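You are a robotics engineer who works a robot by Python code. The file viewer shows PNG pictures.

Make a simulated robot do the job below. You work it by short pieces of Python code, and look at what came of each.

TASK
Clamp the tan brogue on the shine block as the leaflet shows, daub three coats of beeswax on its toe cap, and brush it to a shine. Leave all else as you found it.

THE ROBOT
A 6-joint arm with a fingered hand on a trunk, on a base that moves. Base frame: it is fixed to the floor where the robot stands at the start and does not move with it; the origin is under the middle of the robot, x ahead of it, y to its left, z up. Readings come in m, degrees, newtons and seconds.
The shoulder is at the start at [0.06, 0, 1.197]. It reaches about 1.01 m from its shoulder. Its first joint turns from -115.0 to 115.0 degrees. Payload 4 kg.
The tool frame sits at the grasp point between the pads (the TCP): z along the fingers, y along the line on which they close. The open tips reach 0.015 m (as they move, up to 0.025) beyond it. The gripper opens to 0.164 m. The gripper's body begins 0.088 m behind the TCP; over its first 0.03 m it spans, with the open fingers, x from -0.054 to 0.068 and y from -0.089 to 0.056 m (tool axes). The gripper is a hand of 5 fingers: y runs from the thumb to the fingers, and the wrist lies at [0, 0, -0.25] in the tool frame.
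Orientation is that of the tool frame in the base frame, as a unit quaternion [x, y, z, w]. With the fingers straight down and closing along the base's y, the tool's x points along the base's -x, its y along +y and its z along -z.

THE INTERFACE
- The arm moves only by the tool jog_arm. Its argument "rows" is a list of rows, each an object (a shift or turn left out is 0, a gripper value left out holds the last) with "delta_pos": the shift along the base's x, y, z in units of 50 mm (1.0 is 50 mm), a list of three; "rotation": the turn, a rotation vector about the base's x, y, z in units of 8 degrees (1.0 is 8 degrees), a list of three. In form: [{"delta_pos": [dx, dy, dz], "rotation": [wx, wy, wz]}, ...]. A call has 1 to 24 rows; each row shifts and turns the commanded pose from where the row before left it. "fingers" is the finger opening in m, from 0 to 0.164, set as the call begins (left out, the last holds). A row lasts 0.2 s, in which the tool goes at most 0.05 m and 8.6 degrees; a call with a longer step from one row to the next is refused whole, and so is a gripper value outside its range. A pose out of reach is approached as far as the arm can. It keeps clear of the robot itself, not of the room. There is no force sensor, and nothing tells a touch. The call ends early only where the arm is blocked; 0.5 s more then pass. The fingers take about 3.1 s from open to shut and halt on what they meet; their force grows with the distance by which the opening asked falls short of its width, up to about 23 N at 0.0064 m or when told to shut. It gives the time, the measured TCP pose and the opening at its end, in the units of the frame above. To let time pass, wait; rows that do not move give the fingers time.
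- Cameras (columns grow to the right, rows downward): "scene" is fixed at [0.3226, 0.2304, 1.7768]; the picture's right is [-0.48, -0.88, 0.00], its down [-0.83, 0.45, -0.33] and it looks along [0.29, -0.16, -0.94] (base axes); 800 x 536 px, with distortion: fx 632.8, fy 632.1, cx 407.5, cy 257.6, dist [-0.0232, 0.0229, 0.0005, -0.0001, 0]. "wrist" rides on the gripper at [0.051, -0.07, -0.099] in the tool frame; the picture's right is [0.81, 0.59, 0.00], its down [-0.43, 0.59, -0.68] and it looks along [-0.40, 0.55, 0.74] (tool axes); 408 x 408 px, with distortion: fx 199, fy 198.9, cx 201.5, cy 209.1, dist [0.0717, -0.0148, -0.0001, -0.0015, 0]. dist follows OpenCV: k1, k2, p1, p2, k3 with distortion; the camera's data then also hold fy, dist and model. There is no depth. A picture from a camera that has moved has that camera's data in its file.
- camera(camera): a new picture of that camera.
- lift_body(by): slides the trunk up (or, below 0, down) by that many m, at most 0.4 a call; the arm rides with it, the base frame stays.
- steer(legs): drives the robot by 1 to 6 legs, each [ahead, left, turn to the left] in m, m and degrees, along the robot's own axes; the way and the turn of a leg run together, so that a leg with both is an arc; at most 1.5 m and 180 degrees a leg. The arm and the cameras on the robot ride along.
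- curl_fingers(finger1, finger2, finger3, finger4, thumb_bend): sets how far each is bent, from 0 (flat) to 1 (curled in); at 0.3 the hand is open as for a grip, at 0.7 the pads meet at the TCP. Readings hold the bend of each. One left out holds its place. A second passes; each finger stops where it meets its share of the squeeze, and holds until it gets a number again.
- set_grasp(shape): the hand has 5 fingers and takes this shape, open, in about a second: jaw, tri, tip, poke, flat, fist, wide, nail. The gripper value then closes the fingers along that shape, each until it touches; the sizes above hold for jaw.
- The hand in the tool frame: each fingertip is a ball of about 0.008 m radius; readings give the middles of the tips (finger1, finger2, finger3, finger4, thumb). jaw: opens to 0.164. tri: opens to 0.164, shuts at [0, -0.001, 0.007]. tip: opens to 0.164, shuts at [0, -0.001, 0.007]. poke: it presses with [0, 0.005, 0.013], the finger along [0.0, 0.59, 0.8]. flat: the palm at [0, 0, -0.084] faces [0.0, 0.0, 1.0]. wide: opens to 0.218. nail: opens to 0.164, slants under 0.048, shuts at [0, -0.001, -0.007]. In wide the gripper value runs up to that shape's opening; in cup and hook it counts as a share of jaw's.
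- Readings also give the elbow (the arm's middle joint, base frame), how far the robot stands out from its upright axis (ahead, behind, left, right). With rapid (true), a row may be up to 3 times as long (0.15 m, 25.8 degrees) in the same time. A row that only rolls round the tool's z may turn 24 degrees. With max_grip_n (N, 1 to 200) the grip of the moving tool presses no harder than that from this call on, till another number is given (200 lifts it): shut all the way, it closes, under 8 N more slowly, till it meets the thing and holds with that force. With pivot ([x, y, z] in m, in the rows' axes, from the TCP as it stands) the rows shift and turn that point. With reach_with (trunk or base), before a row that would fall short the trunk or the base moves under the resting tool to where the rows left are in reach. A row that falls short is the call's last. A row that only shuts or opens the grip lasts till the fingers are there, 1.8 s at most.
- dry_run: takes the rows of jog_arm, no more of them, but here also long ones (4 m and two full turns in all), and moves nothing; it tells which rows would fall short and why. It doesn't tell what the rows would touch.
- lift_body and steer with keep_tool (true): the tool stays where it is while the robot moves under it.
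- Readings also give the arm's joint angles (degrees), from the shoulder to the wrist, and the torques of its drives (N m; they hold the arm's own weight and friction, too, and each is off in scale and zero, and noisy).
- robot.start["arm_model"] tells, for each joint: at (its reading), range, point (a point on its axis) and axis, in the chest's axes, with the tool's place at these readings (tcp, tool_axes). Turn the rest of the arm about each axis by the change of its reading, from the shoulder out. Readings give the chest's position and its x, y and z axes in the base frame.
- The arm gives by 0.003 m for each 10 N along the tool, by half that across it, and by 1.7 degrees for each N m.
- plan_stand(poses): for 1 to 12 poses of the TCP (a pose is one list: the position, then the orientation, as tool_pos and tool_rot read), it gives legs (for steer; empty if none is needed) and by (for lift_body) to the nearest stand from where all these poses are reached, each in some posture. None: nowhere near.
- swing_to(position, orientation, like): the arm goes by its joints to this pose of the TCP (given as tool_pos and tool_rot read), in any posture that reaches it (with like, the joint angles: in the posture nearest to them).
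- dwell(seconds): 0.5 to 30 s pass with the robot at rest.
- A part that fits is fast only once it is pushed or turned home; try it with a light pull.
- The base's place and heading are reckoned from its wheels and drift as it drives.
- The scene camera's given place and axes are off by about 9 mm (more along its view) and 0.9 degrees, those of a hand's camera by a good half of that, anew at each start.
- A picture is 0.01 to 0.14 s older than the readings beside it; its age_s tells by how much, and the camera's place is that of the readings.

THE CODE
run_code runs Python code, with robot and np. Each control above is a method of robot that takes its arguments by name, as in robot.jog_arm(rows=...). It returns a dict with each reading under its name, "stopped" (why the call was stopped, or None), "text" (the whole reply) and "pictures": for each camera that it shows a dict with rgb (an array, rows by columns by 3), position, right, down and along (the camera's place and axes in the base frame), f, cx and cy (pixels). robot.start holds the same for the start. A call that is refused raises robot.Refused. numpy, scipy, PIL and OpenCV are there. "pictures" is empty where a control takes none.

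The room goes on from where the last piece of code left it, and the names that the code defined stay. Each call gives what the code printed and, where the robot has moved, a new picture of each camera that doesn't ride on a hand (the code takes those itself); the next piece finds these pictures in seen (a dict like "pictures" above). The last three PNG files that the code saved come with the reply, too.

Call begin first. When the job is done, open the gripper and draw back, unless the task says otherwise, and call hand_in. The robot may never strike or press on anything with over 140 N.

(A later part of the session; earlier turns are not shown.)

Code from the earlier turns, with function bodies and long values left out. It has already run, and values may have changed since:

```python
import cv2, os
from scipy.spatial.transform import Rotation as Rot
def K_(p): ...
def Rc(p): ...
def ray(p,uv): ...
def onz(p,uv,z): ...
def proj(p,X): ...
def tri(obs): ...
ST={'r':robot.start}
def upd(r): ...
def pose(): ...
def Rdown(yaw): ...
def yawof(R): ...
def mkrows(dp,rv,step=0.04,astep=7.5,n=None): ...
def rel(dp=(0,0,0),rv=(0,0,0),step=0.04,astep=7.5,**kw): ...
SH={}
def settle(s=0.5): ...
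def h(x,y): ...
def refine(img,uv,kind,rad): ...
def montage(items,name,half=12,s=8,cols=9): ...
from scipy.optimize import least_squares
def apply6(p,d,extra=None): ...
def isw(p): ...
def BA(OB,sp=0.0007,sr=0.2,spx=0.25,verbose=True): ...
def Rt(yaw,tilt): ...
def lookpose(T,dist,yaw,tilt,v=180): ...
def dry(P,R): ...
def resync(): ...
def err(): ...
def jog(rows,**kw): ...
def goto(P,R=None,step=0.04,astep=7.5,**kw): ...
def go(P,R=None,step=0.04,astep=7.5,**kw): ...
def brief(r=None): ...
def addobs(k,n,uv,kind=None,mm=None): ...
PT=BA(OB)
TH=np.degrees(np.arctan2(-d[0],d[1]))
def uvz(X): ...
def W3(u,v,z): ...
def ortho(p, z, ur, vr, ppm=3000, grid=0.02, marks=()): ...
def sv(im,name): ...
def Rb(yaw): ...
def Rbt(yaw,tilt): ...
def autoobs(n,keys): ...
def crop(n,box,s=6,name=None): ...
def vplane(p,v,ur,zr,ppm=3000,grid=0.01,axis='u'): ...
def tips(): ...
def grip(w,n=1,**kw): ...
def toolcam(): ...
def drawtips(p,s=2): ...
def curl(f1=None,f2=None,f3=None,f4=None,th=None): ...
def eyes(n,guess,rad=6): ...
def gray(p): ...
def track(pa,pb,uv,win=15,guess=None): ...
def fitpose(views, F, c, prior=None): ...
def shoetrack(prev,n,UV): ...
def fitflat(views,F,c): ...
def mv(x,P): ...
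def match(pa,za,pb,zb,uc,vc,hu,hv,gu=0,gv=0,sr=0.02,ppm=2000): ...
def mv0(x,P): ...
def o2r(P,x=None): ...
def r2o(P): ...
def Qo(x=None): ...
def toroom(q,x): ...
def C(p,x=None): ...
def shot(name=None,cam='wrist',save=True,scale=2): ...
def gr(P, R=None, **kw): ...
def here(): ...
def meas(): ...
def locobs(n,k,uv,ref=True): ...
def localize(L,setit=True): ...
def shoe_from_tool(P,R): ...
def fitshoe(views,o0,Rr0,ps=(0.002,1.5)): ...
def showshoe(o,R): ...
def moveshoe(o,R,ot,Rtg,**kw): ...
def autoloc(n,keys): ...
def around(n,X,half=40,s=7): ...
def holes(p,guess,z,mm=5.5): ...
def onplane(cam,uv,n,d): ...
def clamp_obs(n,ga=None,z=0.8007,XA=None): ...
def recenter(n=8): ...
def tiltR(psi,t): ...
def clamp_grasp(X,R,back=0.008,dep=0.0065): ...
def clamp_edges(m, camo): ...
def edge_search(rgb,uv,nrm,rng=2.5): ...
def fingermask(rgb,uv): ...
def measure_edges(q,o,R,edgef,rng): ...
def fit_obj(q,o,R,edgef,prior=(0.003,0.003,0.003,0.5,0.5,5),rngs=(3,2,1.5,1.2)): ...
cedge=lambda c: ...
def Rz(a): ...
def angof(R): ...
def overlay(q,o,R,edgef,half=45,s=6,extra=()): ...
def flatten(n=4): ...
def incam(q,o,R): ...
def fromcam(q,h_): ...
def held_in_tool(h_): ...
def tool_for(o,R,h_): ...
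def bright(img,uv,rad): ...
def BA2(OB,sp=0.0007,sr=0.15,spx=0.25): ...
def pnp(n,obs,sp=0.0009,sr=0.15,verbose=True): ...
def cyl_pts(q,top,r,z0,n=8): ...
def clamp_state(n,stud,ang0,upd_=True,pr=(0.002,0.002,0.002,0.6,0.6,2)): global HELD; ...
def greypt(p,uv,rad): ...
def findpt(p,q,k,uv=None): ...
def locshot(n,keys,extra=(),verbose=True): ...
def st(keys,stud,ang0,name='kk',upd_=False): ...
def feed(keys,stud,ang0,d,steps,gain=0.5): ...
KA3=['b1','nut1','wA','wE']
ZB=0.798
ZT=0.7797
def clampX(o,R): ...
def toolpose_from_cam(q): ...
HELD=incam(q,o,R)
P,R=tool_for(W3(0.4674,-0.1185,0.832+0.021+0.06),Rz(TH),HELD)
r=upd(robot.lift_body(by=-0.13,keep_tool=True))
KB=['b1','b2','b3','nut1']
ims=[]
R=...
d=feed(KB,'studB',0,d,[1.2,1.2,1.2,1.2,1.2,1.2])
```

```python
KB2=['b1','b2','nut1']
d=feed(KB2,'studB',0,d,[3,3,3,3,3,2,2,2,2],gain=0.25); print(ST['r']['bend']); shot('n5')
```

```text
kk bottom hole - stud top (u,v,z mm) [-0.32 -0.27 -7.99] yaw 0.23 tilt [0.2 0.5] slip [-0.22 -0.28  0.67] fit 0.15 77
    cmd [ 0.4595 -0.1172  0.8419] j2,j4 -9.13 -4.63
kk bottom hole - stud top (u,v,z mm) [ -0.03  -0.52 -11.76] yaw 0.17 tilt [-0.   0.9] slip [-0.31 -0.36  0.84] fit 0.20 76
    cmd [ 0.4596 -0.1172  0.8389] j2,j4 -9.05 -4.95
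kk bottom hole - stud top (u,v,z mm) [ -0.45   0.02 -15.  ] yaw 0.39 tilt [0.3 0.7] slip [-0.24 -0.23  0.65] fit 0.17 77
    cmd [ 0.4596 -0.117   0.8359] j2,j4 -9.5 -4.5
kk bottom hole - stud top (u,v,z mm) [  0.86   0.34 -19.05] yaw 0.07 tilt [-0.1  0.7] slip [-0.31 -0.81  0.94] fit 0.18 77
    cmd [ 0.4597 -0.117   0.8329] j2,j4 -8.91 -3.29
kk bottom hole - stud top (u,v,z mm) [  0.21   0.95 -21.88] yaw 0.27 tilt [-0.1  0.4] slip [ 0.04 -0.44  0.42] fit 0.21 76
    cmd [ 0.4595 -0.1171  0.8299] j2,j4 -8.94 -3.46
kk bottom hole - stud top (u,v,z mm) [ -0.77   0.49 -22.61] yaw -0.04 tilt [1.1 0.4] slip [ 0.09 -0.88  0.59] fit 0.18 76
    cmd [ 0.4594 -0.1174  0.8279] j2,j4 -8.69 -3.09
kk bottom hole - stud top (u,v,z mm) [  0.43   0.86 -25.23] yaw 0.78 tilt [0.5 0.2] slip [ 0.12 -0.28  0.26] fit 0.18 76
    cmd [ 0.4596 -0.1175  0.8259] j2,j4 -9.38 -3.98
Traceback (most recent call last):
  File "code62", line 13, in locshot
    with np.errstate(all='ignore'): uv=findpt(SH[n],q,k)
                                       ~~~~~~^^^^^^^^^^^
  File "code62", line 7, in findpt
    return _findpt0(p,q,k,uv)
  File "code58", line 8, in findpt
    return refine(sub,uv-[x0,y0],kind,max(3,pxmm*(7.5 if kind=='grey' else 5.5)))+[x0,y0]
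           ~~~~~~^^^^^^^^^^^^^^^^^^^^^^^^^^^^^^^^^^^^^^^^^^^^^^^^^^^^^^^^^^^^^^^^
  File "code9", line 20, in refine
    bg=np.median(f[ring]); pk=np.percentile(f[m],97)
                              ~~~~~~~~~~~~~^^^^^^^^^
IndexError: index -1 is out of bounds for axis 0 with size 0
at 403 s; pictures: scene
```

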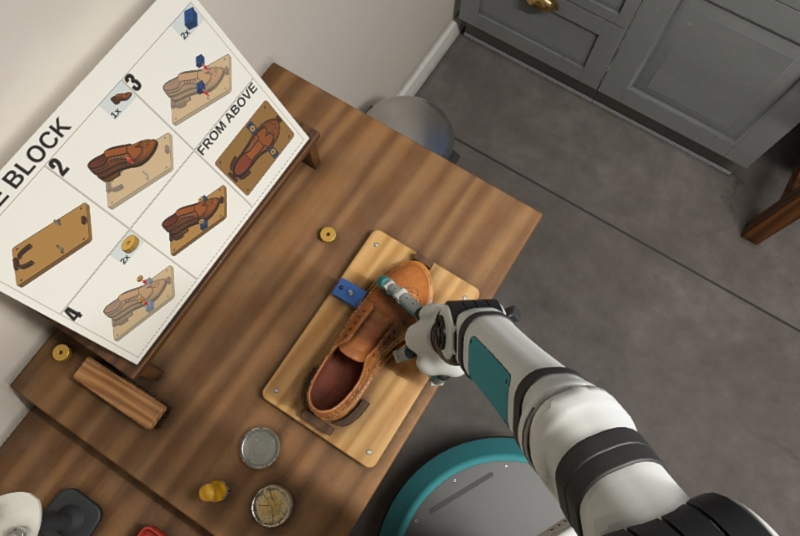

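```python
_fp2=findpt
def findpt(p,q,k,uv=None):
    c=proj(q,PT[k])[0]
    if not(7<c[0]<400 and 7<c[1]<400): return np.array([np.nan,np.nan])
    try: return _fp2(p,q,k,uv)
    except Exception: return np.array([np.nan,np.nan])
d=st(KB2,'studB',0)
d=feed(KB2,'studB',0,d,[2,2,2,1.5,1.5,1.5],gain=0.0); print(ST['r']['bend']); shot('n5')
```

```text
kk bottom hole - stud top (u,v,z mm) [  0.66   1.24 -27.18] yaw 0.59 tilt [ 0.3 -0.4] slip [ 0.32  0.21 -0.1 ] fit 0.20 77
    cmd [ 0.4595 -0.1177  0.8239] j2,j4 -10.05 -4.59
kk bottom hole - stud top (u,v,z mm) [  0.6    0.72 -29.77] yaw 0.75 tilt [ 0.2 -0.2] slip [ 0.28  0.23 -0.1 ] fit 0.22 78
    cmd [ 0.4595 -0.1177  0.8219] j2,j4 -9.8 -4.28
kk bottom hole - stud top (u,v,z mm) [  0.43   0.79 -31.38] yaw 0.41 tilt [ 0.1 -0.1] slip [ 0.3  0.  -0.1] fit 0.23 77
    cmd [ 0.4595 -0.1177  0.8199] j2,j4 -9.46 -4.56
kk bottom hole - stud top (u,v,z mm) [  0.38   0.37 -33.27] yaw 0.74 tilt [ 0. -0.] slip [0.15 0.07 0.1 ] fit 0.20 76
    cmd [ 0.4595 -0.1177  0.8179] j2,j4 -9.35 -3.61
kk bottom hole - stud top (u,v,z mm) [  0.42   0.13 -35.13] yaw 0.39 tilt [0.1 0.1] slip [ 0.26  0.01 -0.01] fit 0.24 76
    cmd [ 0.4595 -0.1177  0.8164] j2,j4 -9.26 -4.24
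kk bottom hole - stud top (u,v,z mm) [  0.86   0.21 -35.02] yaw 0.44 tilt [0.2 0.2] slip [ 0.25 -0.06  0.41] fit 0.24 72
    cmd [ 0.4595 -0.1177  0.8149] j2,j4 -8.56 -2.8
kk bottom hole - stud top (u,v,z mm) [  0.47   0.3  -34.53] yaw 0.41 tilt [0.2 0.2] slip [0.21 0.09 0.86] fit 0.26 76
    cmd [ 0.4595 -0.1177  0.8134] j2,j4 -7.91 -2.03
[0.0, 0.64, 0.64, 0.0, 0.61]
at 409 s; pictures: scene, n5.png
```

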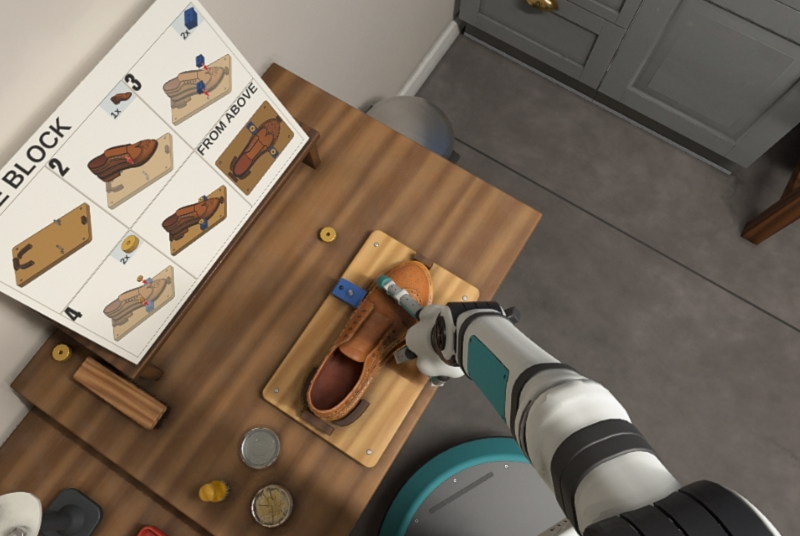

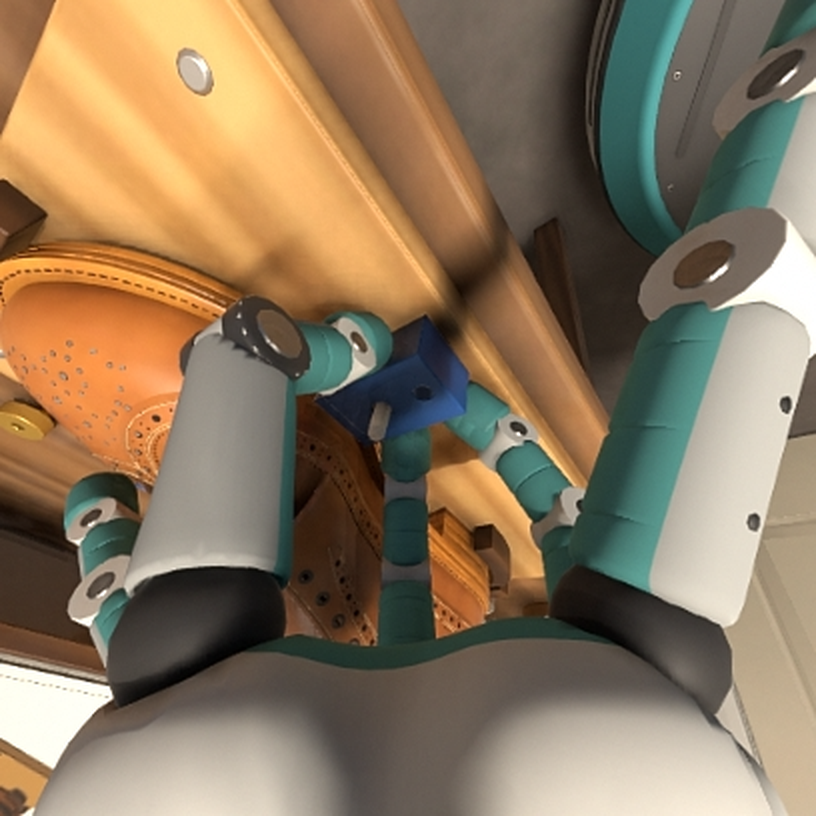

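```python
rel((0,0,-0.0015)); settle(); rel((0,0,0.005),step=0.003); grip(0.042); settle()
rel(W3(-0.003,0,0.02),step=0.005); rel(W3(-0.005,0,0.05),step=0.015); settle(); shot('n6')
q=locshot('n6',KB); o,R,e,m=fit_obj(q,W3(0.4674,-0.1185,0.819),Rz(TH),cedge,prior=(0.002,0.002,0.002,1,1,3)); print(uvz(o),angof(R),uvz(R.apply([0,0,1])),e,m)
gr(W3(0.48,-0.12,0.97),Rb(0),step=0.02); gr(W3(0.66,-0.17,0.95),Rb(-90),step=0.025); r=upd(robot.lift_body(by=0.08,keep_tool=True)); gr(W3(0.69,-0.187,0.85),step=0.012); brief(); shot('p1')
```

```text
lost b3
 pnp [-0.6 -0.2 -0. ] [0.01 0.01 0.08] res [0.03 0.03 0.1 ]
[ 0.4667 -0.1187  0.8197] -1.3832773172486577 [-0.0038  0.0046  1.    ] 0.11151990827102082 85
t 425.7 pos [0.6935 0.1675 0.8482] yaw -61.2 err [-2.3  2.2 -1.8] [-0.   0.2  0.2] w 0.0427 j [-0.9, 51.5, 0.0, 79.0, 0.1, 49.6, -27.6]
at 426 s; pictures: scene, n6.png, p1.png
```

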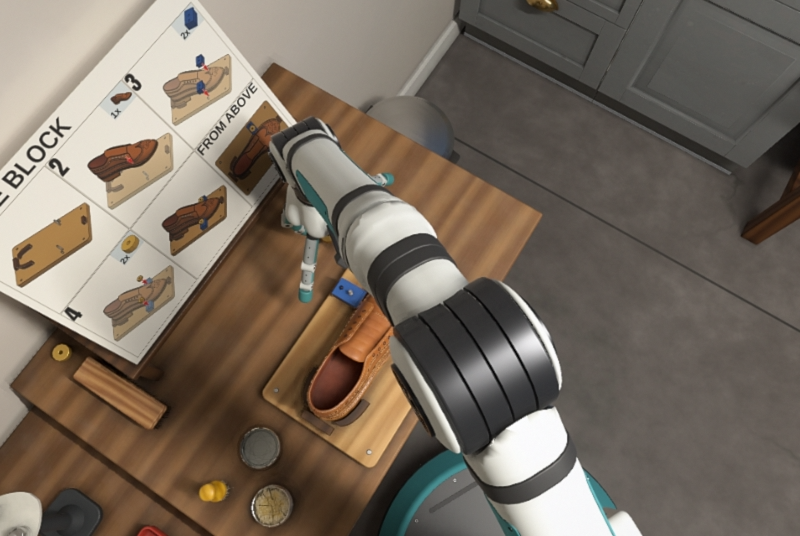

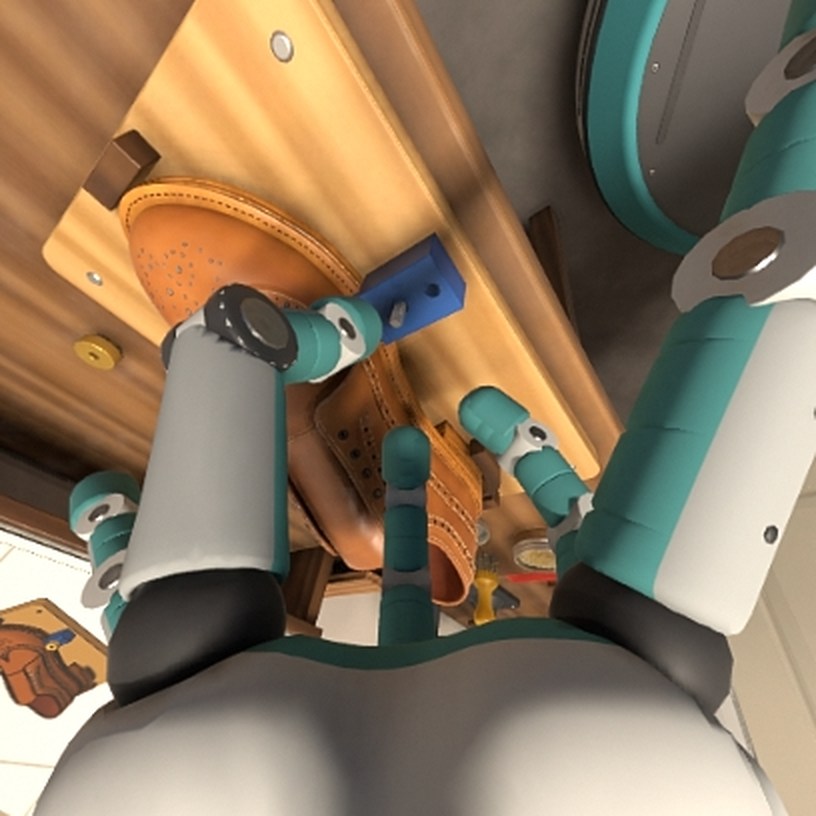

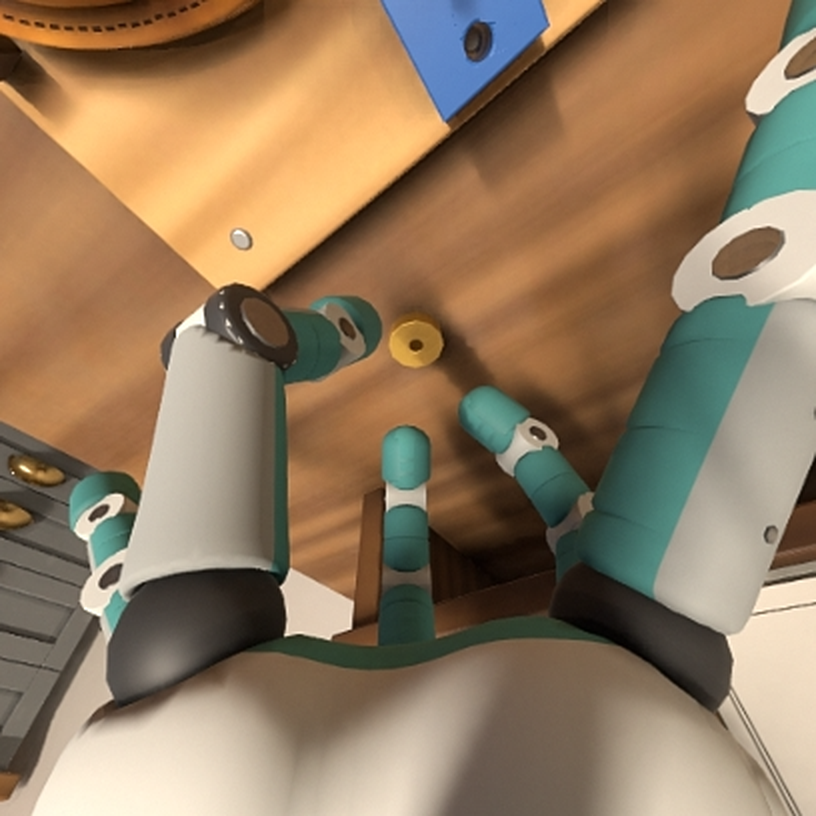

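```python
NM=dict(R=0.013,Rt=0.0125,H=0.012,r=0.0033,ch=0.0008)
def nut_edges(m,camo):
    P=[];T=[];Lb=[]; az=np.arctan2(camo[1],camo[0])
    for k in range(12):
        a0,a1=np.radians(30*k),np.radians(30*k+30); v0=np.array([np.cos(a0),np.sin(a0),0]); v1=np.array([np.cos(a1),np.sin(a1),0]); c=np.cos((a0+a1)/2-az)
        for t in (0.25,0.5,0.75):
            p=v0+(v1-v0)*t
            P.append(p*m['Rt'] if c>0 else p*m['R']+[0,0,-m['ch']]*np.array([1,1,1.0])*0.5);T.append(v1-v0);Lb.append('t')
            if c>0.25: P.append(p*m['R']+[0,0,-m['H']+m['ch']]);T.append(v1-v0);Lb.append('b')
    for a in np.radians(np.arange(0,360,22.5)): P.append(np.array([np.cos(a),np.sin(a),0])*m['r']);T.append(np.array([-np.sin(a),np.cos(a),0]));Lb.append('h')
    return np.array(P),np.array(T),np.array(Lb)
nedge=lambda c: nut_edges(NM,c)
def fit_nut(q,o,R=None,prior=(0.003,0.003,0.001,0.3,0.3,10)):
    if R is not None: return fit_obj(q,o,R,nedge,prior=prior,rngs=(2.5,1.5,1.2))
    return min([fit_obj(q,o,Rz(a),nedge,prior=prior) for a in (0,10,20)],key=lambda r:r[2])
q=locshot('p1',['b1','nut1'])
nv=['p1','k5','k6','k8','b3','b4','k10']
for n in ['k6','k8']: locshot(n,KA3,verbose=False)
NP={n:fit_nut(C(n),PT['nut1'],prior=(0.002,0.002,0.0003,0.2,0.2,10)) for n in nv}
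for rep in range(3):
    ms={n:measure_edges(C(n),NP[n][0],NP[n][1],nedge,1.5) for n in nv}; ks=['R','Rt','H','r']
    def f(y):
        m=dict(NM); m.update(dict(zip(ks,y))); r=[]
        for n in nv:
            o,R=NP[n][:2]; q=C(n); P=nut_edges(m,R.inv().apply(q['position']-o))[0]; _,mm,nn,ok,_=ms[n]; r.append(((proj(q,R.apply(P)+o)-mm)*nn).sum(1)[ok])
        return np.concatenate(r)
    s=least_squares(f,[NM[k] for k in ks],x_scale=0.001,loss='soft_l1',f_scale=0.3); NM.update(dict(zip(ks,s.x))); print({k:round(float(v)*1000,2) for k,v in NM.items()})
    for n in nv: NP[n]=fit_nut(C(n),PT['nut1'],NP[n][1],prior=(0.002,0.002,0.0003,0.2,0.2,10))
for n in nv: print(n,uvz(NP[n][0]),round(angof(NP[n][1])%30,1),NP[n][2:])
ims=[overlay(C(n),*NP[n][:2],nedge,32,8) for n in nv[:6]]; sv(np.vstack([np.hstack(ims[:3]),np.hstack(ims[3:])]),'o')
```

```text
pnp [-0.  -0.3  0. ] [ 0.02 -0.03 -0.08] res [0.11 0.14]
{'R': 13.03, 'Rt': 13.04, 'H': 9.36, 'r': 3.28, 'ch': 0.8}
{'R': 12.97, 'Rt': 13.08, 'H': 8.91, 'r': 3.28, 'ch': 0.8}
{'R': 12.95, 'Rt': 13.08, 'H': 8.85, 'r': 3.28, 'ch': 0.8}
p1 [ 0.7011 -0.1872  0.7923] 26.2 (np.float64(0.08937340225413902), np.int64(67))
k5 [ 0.7013 -0.1872  0.7923] 26.6 (np.float64(0.10369211570458137), np.int64(67))
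k6 [ 0.7013 -0.1871  0.7924] 26.0 (np.float64(0.10801888312930674), np.int64(67))
k8 [ 0.7013 -0.1871  0.7924] 25.9 (np.float64(0.1385026105511141), np.int64(67))
b3 [ 0.7013 -0.1873  0.7922] 24.7 (np.float64(0.14233317148738525), np.int64(64))
b4 [ 0.7013 -0.1876  0.7922] 28.8 (np.float64(0.19964117551138516), np.int64(67))
k10 [ 0.7015 -0.1871  0.7921] 23.8 (np.float64(0.2118323538559296), np.int64(67))
at 426 s; pictures: o.png
```

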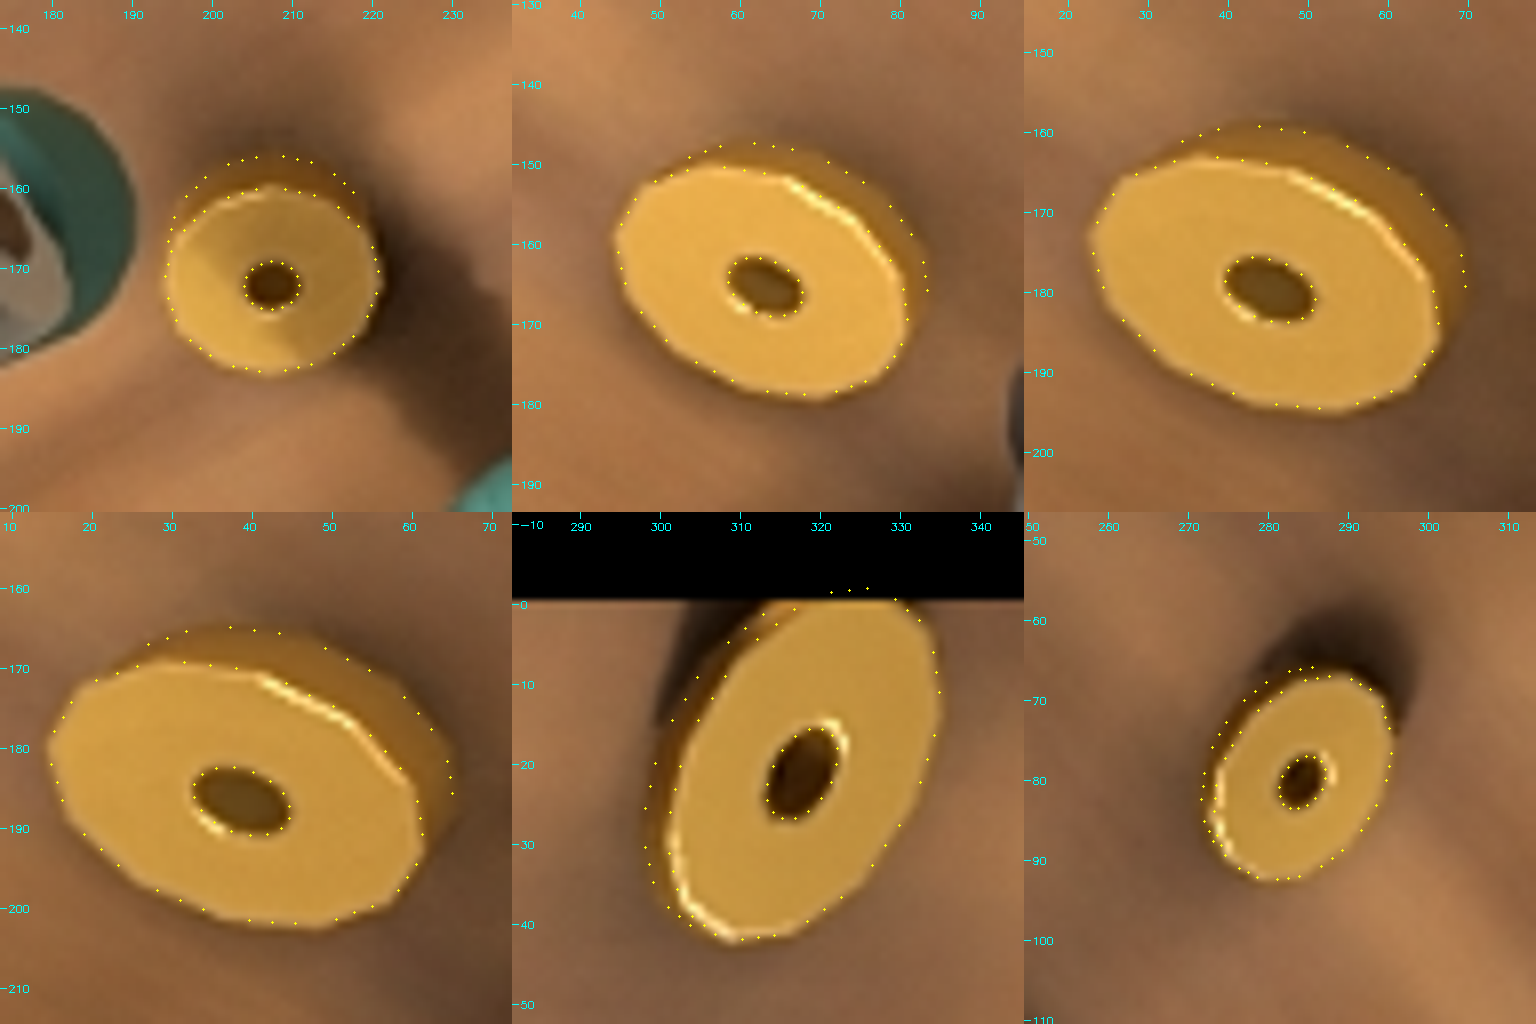

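```python
NM['H']=0.0088
def nutview(n,half=22,s=11):
    q=C(n); uv=proj(q,PT['nut1'])[0]; x,y=int(uv[0]),int(uv[1])-3; im=crop(n,(x-half,y-half,x+half,y+half),s)
    im=np.clip(255*(im/255.)**0.7,0,255).astype(np.uint8)
    for r,z,col in [(0.013,ZT,(0,255,255)),(0.007,ZT,(255,0,0))]:
        for a in np.radians(np.arange(0,360,20)):
            u=proj(q,[PT['nut1'][0]+r*np.cos(a),PT['nut1'][1]+r*np.sin(a),z])[0]; cv2.circle(im,(int((u[0]-x+half+.5)*s),int((u[1]-y+half+.5)*s)),1,col,-1)
    return im
locshot('n4',KB2); locshot('n5',KB2)
sv(np.hstack([nutview(n) for n in ['n4','c2','j1']]),'o')
sv(np.hstack([crop('l2',(285,180,325,220),12)[::-1,::-1],crop('S0',(112,228,148,264),12)[:432] if 0 else crop('S0',(110,226,150,266),12),crop('S0',(125,262,165,302),12)]),'o2')
```

```text
pnp [-0.1 -0.1 -0.1] [ 0.03 -0.02 -0.01] res [0.17 0.02 0.17]
 lost b1
 pnp [-0.1  0.2 -0.1] [ 0.01 -0.   -0.07] res [0.02 0.03]
at 426 s; pictures: o.png, o2.png
```

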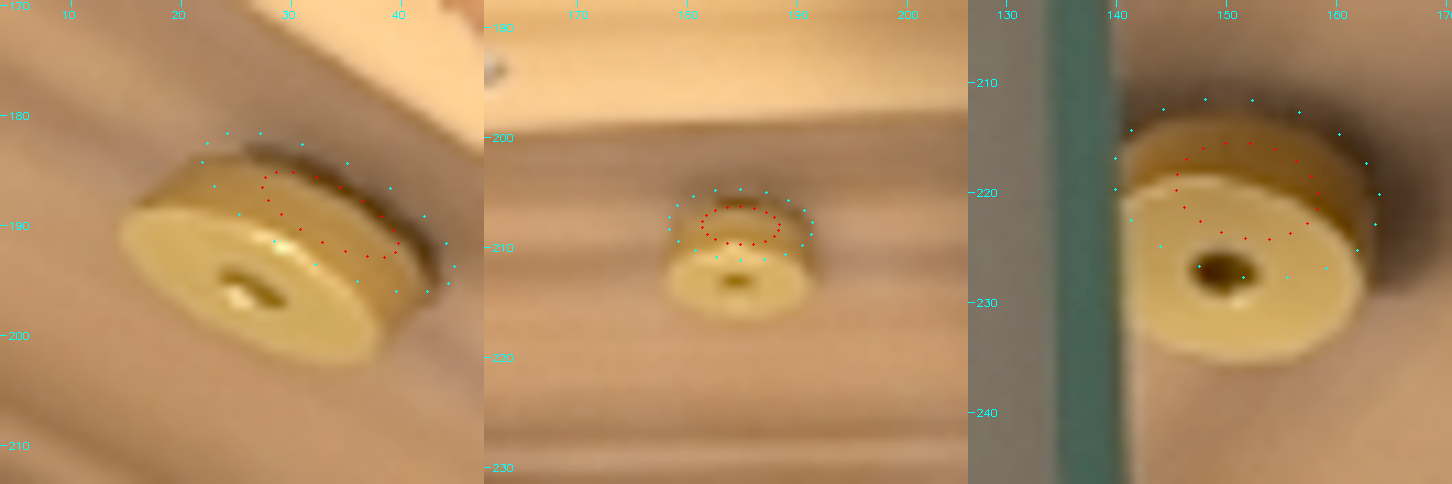

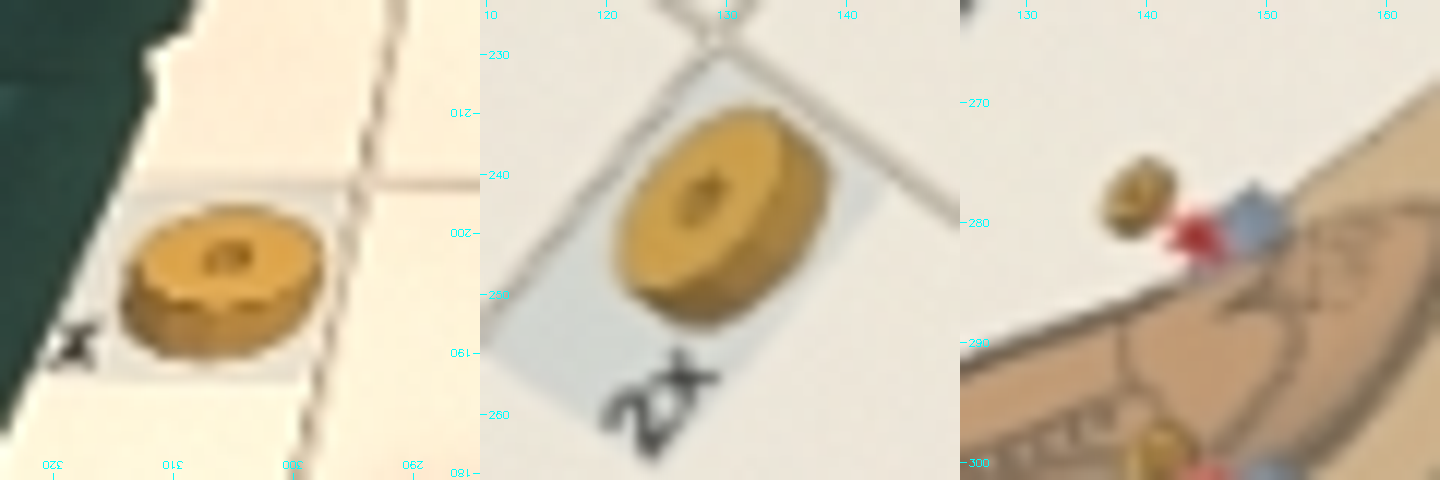

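```python
grip(0.038)
Rg=tiltR(-90,6)
def nut_grasp(top,R,dep=0.0033): return top-np.array([0,0,dep])-R.apply([0,0,0.006])
G=nut_grasp(PT['nut1'],Rg); print(uvz(G))
gr(G+[0,0,0.02],Rg,step=0.006); brief(); shot('p2',save=False)
q=locshot('p2',['b1','nut1']); o,R,e,m=fit_nut(q,PT['nut1'],NP['p1'][1]); Pt,Rtl=toolpose_from_cam(q); dl=nut_grasp(o,Rg)-Pt; print(uvz(dl)*1000,e)
rel(dl*[1,1,0]+[0,0,-0.012],step=0.003); settle(); shot('p3',save=False)
q=locshot('p3',['b1','nut1']); o,R,e,m=fit_nut(q,PT['nut1'],R); Pt,Rtl=toolpose_from_cam(q); dl=nut_grasp(o,Rg)-Pt; print(uvz(dl)*1000,e)
rel(dl*[0.6,0.6,1],step=0.002); settle(); shot('p4'); brief()
q=locshot('p4',['b1','nut1']); o,R,e,m=fit_nut(q,PT['nut1'],R); Pt,Rtl=toolpose_from_cam(q); dl=nut_grasp(o,Rg)-Pt; print(uvz(dl)*1000,e,tips().round(4).tolist())
```

```text
[ 0.7012 -0.1878  0.7949]
t 428.9 pos [0.7049 0.1703 0.8147] yaw -61.3 err [-1.1  0.3 -0.2] [-0.1  0.   0.2] w 0.0372 j [0.8, 58.4, 0.0, 71.6, 6.5, 52.9, -33.2] 
 pnp [ 0.1  0.3 -0.1] [ 0.01 -0.01 -0.03] res [0.03 0.03]
[ -0.893   -0.4995 -17.4945] 0.15515750351280608
 pnp [-1.8  0.3 -1.4] [ 0.02 -0.01 -0.05] res [0.05 0.05]
[ 0.1736  0.7149 -6.5239] 0.14039659771737542
t 432.2 pos [0.7031 0.1704 0.7967] yaw -61.3 err [-2.2  0.9  0.3] [-0.1  0.   0.2] w 0.0379 j [0.9, 60.1, 0.0, 71.3, 6.6, 51.6, -33.5] 
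 pnp [0.7 0.2 0.9] [-0.01  0.01  0.02] res [0.02 0.06]
[ 0.3159  0.19   -0.0927] 0.1685131318843397 [[0.1126, -0.0362, -0.0105], [0.0168, 0.0223, 0.0076], [-0.0159, 0.0218, 0.0056], [-0.1129, -0.0375, -0.0108], [0.0001, -0.0263, 0.0072]]
at 432 s; pictures: scene, p4.png
```

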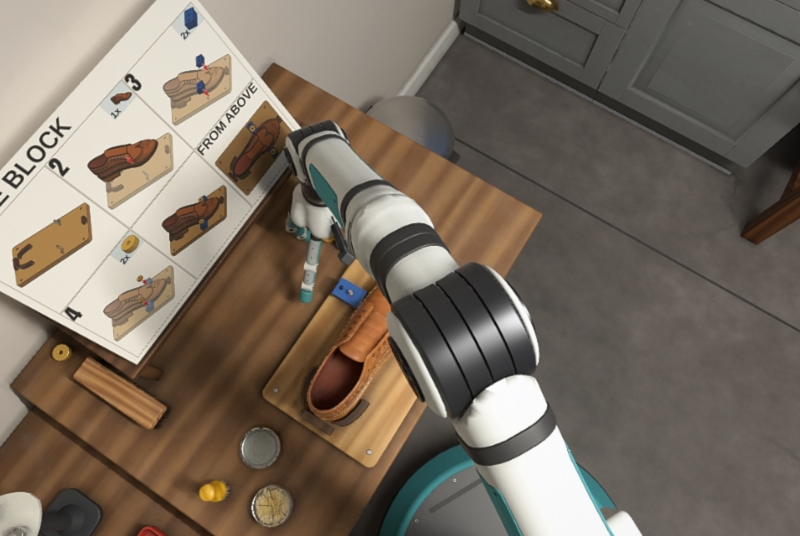

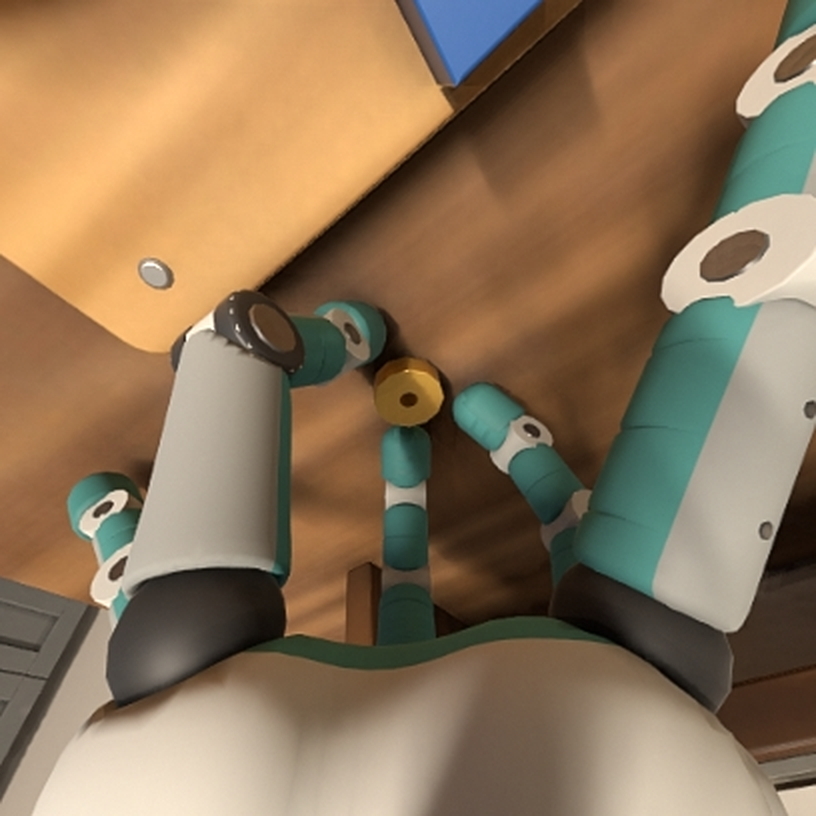

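```python
grip(0.016,max_grip_n=12); print(ST['r']['width'],ST['r']['bend'],tips().round(4).tolist())
shot('p5',save=False); q=locshot('p5',['b1']); o,R,e,m=fit_nut(q,o,R,prior=(0.003,0.003,0.001,2,2,10)); print(uvz(o),uvz(R.apply([0,0,1])),e,m); HELD=incam(q,o,R); im0=overlay(q,o,R,nedge,36,9)
rel((0,0,0.02),step=0.005); settle(); flatten(); print(ST['r']['width'],tips().round(4).tolist())
shot('p6',save=False); q=C('p6'); o0,R0=fromcam(q,HELD); o,R,e,m=fit_nut(q,o0,R0,prior=(0.002,0.002,0.001,3,3,10)); print(uvz(o-o0)*1000,np.degrees(uvz(R.apply([0,0,1]))[:2]),e,m); HELD=incam(q,o,R)
sv(np.hstack([im0,overlay(q,o,R,nedge,36,9)]),'o'); print(held_in_tool(HELD)[0])
```

```text
0.0226 [0.13, 0.65, 0.65, 0.13, 0.65] [[0.1044, -0.0344, -0.0044], [0.0105, 0.0151, 0.0058], [-0.013, 0.0152, 0.006], [-0.1049, -0.0342, -0.0042], [0.0007, -0.0174, 0.006]]
 pnp [ 0.8 -0.1  0.2] [-0.01  0.01  0.02] res [0.03]
[ 0.6985 -0.1867  0.7945] [ 0.0278 -0.0209  0.9994] 0.1318564497274597 46
bend [0.0, 0.65, 0.65, 0.02, 0.65]
0.0983 [[0.1115, -0.0358, -0.0095], [0.0105, 0.0151, 0.0058], [-0.0109, 0.0146, 0.0062], [-0.1108, -0.036, -0.0113], [0.0007, -0.0174, 0.006]]
[-0.8881  0.6398  0.5237] [ 1.558  -1.5092] 0.16503183801133026 49
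[ 0.0014 -0.0017  0.0011]
at 438 s; pictures: scene, o.png
```

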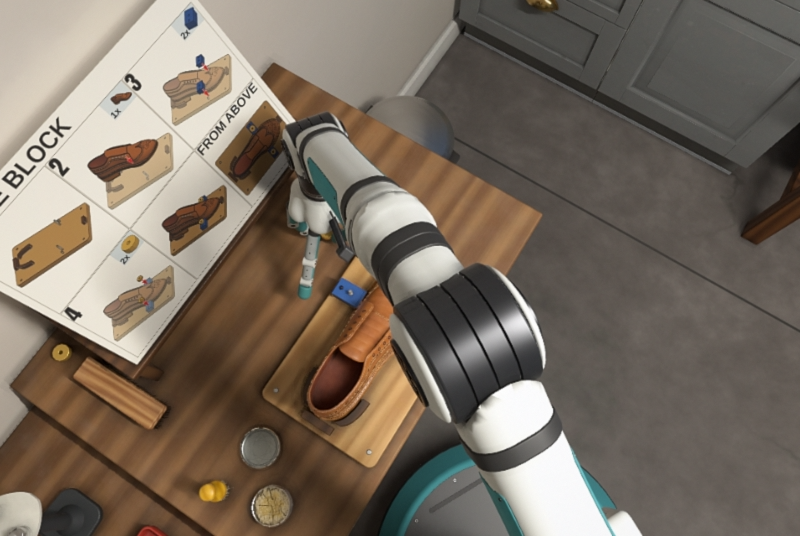

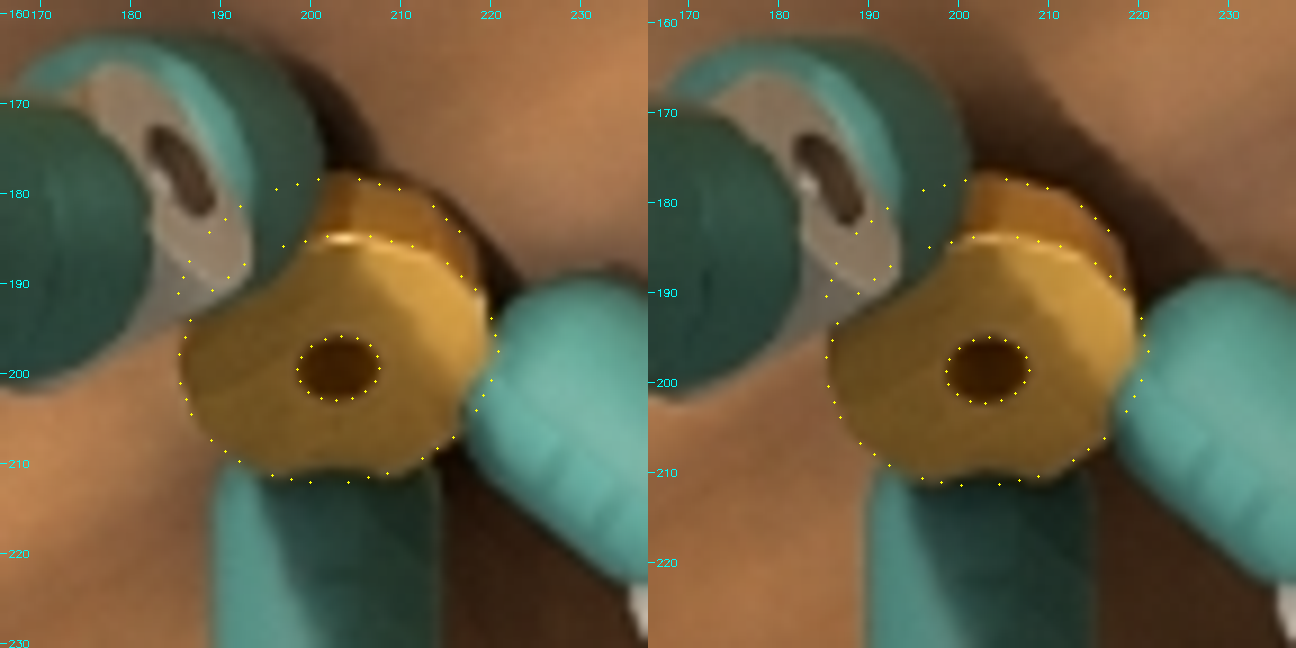

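```python
for n in ['p2','p3','p4','p5']: print(n,(uvz(toolpose_from_cam(C(n))[0])-uvz(o2r(SH[n]['cmd'][0])))*1000)
q=C('p5'); o,R,e,m=fit_nut(q,PT['nut1'],NP['p1'][1],prior=(0.003,0.003,0.00003,0.2,0.2,10)); print(uvz(o),e); HELD=incam(q,o,R); print(held_in_tool(HELD)[0])
def fit_held(q,h_,edgef,ps=0.002,pd=0.00005,pr=(0.7,8)):
    # depth along the ray is pinned
    o0,R0=fromcam(q,h_); dr=o0-q['position']; dr/=np.linalg.norm(dr); o,R=o0,R0; x=np.zeros(6)
    for rng in (2.5,1.5,1.2):
        P,m,n,ok,Lb=measure_edges(q,o,R,edgef,rng)
        def f(x): return np.r_[(((proj(q,(Rot.from_rotvec(x[3:])*R0).apply(P[ok])+o0+x[:3])-m[ok])*n[ok]).sum(1))/0.4,x[:3]/ps,x[:3]@dr/pd,x[3:5]/np.radians(pr[0]),x[5]/np.radians(pr[1])]
        s=least_squares(f,x,x_scale=0.001,loss='soft_l1',f_scale=1); x=s.x; o=o0+x[:3]; R=Rot.from_rotvec(x[3:])*R0
    return o,R,np.median(np.abs(s.fun[:-7]))*0.4,uvz(x[:3])*1000
q=C('p6'); o,R,e,sl=fit_held(q,HELD,nedge); print(sl,e,np.degrees(uvz(R.apply([0,0,1]))[:2])); HELD=incam(q,o,R); print(held_in_tool(HELD)[0])
NH=0.0125
def nut_state(n,stud):
    q=C(n); o,R,e,sl=fit_held(q,HELD,nedge); d=uvz(o+R.apply([0,0,-NH])-PT[stud])*1000
    print(n,'nut bottom - stud top',d.round(2),'ang %.1f'%(angof(R)%30),'tilt',np.degrees(uvz(R.apply([0,0,1]))[:2]).round(1),'slip',sl.round(2),'fit %.2f'%e,'cmdz %.4f'%here()[0][2],'j2,4,7',[ST['r']['joint torques'][i] for i in (1,3,6)]); return d,o,R
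def nut_tool(top,psi_R):
    ot,Rt_=held_in_tool(HELD); return top-psi_R.apply(ot)
Rn=tiltR(45,6)
gr(W3(0.69,-0.17,0.92),step=0.02); gr(W3(0.65,-0.14,0.93),tiltR(-20,6),step=0.02); 
gr(nut_tool(PT['studA']+[0,0,NH+0.06],Rn),Rn,step=0.012); brief()
gr(nut_tool(PT['studA']+[0,0,NH+0.035],Rn),Rn,step=0.006); brief(); shot('q1')
```

```text
p2 [-0.2034  1.0862 -0.6488]
p3 [-0.6231  0.4743  0.7504]
p4 [-0.9191  0.5437  0.6782]
p5 [-0.9804  0.2773 -0.4012]
[ 0.7    -0.1875  0.7922] 0.17491350187464985
[-0.0002  0.0006  0.0037]
[-0.3862  0.325  -0.3599] 0.23517023891483496 [-0.5694  0.183 ]
[0.0001 0.0002 0.0041]
t 446.6 pos [0.5891 0.1863 0.9096] yaw 73.1 err [-0.9  0.4  1. ] [ 0.   0.2 -0.4] w 0.0985 j [-5.8, 33.3, 0.0, 101.7, -7.5, 47.7, -152.0] 
t 448.4 pos [0.5899 0.1851 0.883 ] yaw 73.3 err [-0.1 -0.8 -0.6] [-0.1  0.2 -0.3] w 0.0985 j [-5.8, 36.0, 0.0, 101.7, -7.8, 45.1, -151.5]
at 448 s; pictures: scene, q1.png
```

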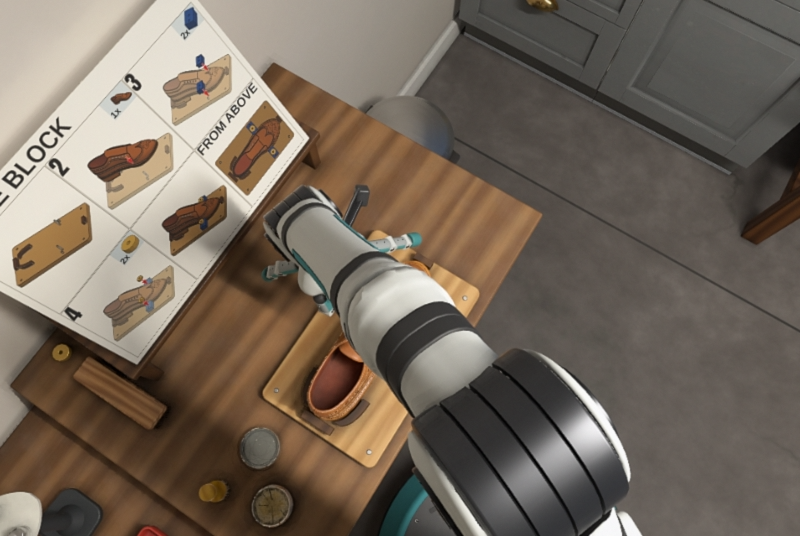

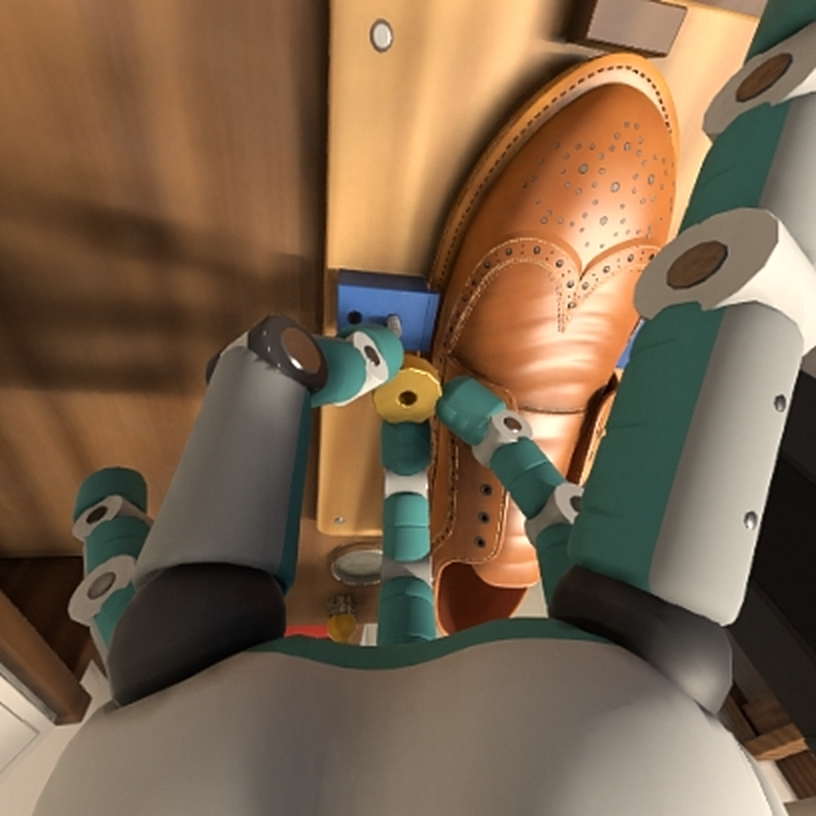

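```python
KN=['b1','b4','wA','wE','wB','wC']
q=locshot('q1',KN); d,o,R=nut_state('q1','studA')
oc,Rc_,e,m=fit_obj(q,W3(0.6064,-0.1185,0.819),Rz(181.5+TH),cedge,prior=(0.002,0.002,0.0003,0.3,0.3,3)); print('clamp',uvz(oc),angof(Rc_),e,m)
def stn(keys,stud,name='kk'):
    shot(name,save=False); locshot(name,keys,verbose=False); return nut_state(name,stud)[0]
rel(W3(-d[0]/1000,-d[1]/1000,-(d[2]-14)/1000),step=0.004); settle(); d=stn(KN,'studA')
rel(W3(-0.8*d[0]/1000,-0.8*d[1]/1000,-(d[2]-5)/1000),step=0.002); settle(); d=stn(KN,'studA')
rel(W3(-0.7*d[0]/1000,-0.7*d[1]/1000,-(d[2]-2)/1000),step=0.0015); settle(); d=stn(KN,'studA')
shot('q2'); q=locshot('q2',KN); print(ST['r']['bend'])
```

```text
lost wC
 pnp [-0.7 -0.2  1.2] [-0.01 -0.01 -0.09] res [0.11 0.22 0.06 0.18 0.25]
q1 nut bottom - stud top [-1.14  0.7  36.17] ang 5.3 tilt [ 1.2 -0.3] slip [-0.25 -0.03  0.03] fit 0.14 cmdz 0.8836 j2,4,7 [-15.43, -5.79, -0.05]
clamp [ 0.6068 -0.1184  0.8191] -178.59118435575957 0.07271724219445429 72
kk nut bottom - stud top [-0.91  1.12 14.57] ang 5.2 tilt [1.3 0. ] slip [-0.3  -0.06  0.02] fit 0.17 cmdz 0.8614 j2,4,7 [-15.56, -5.52, -0.03]
kk nut bottom - stud top [ 0.88 -0.89  6.87] ang 6.3 tilt [ 1.5 -0.3] slip [-0.23 -0.06  0.01] fit 0.21 cmdz 0.8519 j2,4,7 [-13.37, -2.85, 0.03]
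kk nut bottom - stud top [ 1.4  -1.14  4.53] ang 7.6 tilt [ 1.9 -0.9] slip [-0.47 -0.41 -0.18] fit 0.18 cmdz 0.8470 j2,4,7 [-11.17, 0.53, 0.13]
 lost wE
 lost wB
 pnp [ 1.  -0.5  0.9] [-0.06 -0.07  0.03] res [0.26 0.42 0.1  0.33]
[0.0, 0.65, 0.65, 0.09, 0.65]
at 454 s; pictures: scene, q2.png
```

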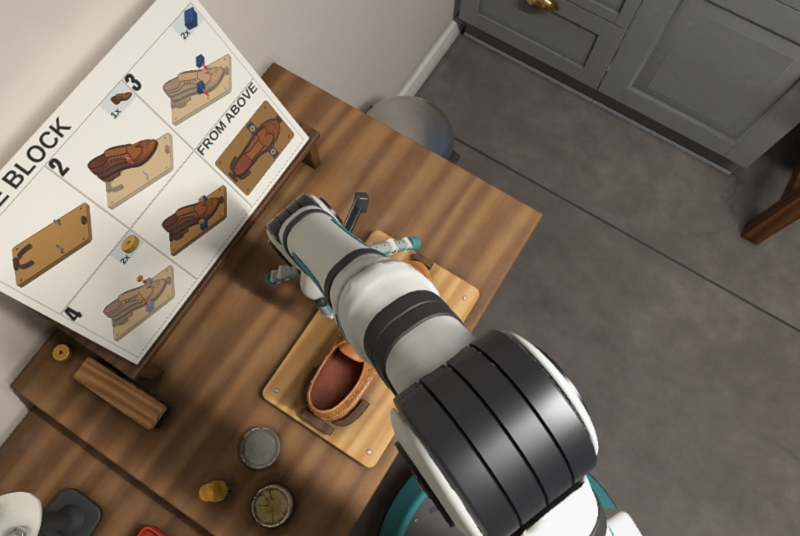

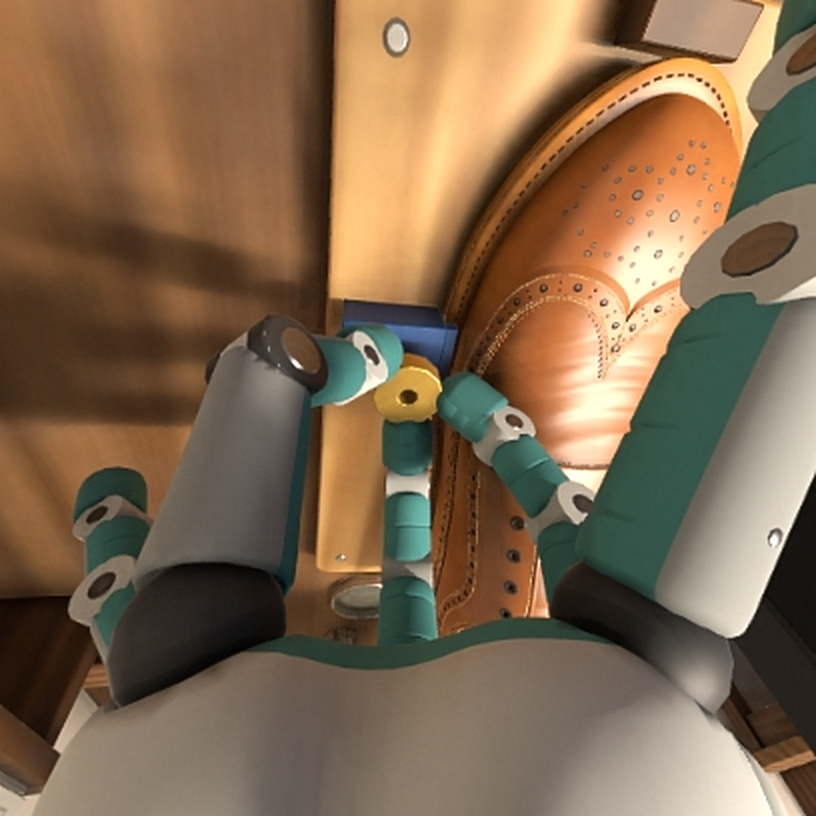

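```python
rel((0,0,0.03),step=0.005); settle(); d=stn(KN,'studA')
Rn=tiltR(0,6); gr(nut_tool(PT['studA']+[0,0,NH+0.035],Rn),Rn,step=0.006,astep=5); flatten(); brief(); shot('q3')
KN2=['b1','wA','wE','wB','wC','eA0']
q=locshot('q3',KN2); d,o,R=nut_state('q3','studA')
oc,Rc_,e,m=fit_obj(q,W3(0.6064,-0.1185,0.819),Rz(181.5+TH),cedge,prior=(0.002,0.002,0.0003,0.3,0.3,3)); print('clamp',uvz(oc),angof(Rc_),e,m)
```

```text
kk nut bottom - stud top [-1.7  -0.31 27.88] ang 8.1 tilt [ 0.5 -0.6] slip [-1.89 -0.1   0.33] fit 0.12 cmdz 0.8770 j2,4,7 [-15.59, -5.77, -0.03]
bend [0.0, 0.63, 0.64, 0.09, 0.65]
t 462.6 pos [0.5884 0.1851 0.8833] yaw 28.6 err [-1.8 -0.5 -0.3] [0.1 0.1 0.1] w 0.1004 j [-4.3, 37.3, 0.0, 99.3, -3.0, 48.7, -112.0] 
 pnp [ 1.4  0.5 -1.2] [ 0.05  0.54 -0.03] res [1.09 0.36 0.24 0.05 0.25 0.76]
q3 nut bottom - stud top [-1.28  2.92 34.3 ] ang 19.9 tilt [1.1 1. ] slip [-1.56  2.21  0.93] fit 0.21 cmdz 0.8836 j2,4,7 [-15.5, -5.7, -0.04]
clamp [ 0.6077 -0.1194  0.8189] -178.65394413851817 0.1477271025274376 52
at 463 s; pictures: scene, q3.png
```

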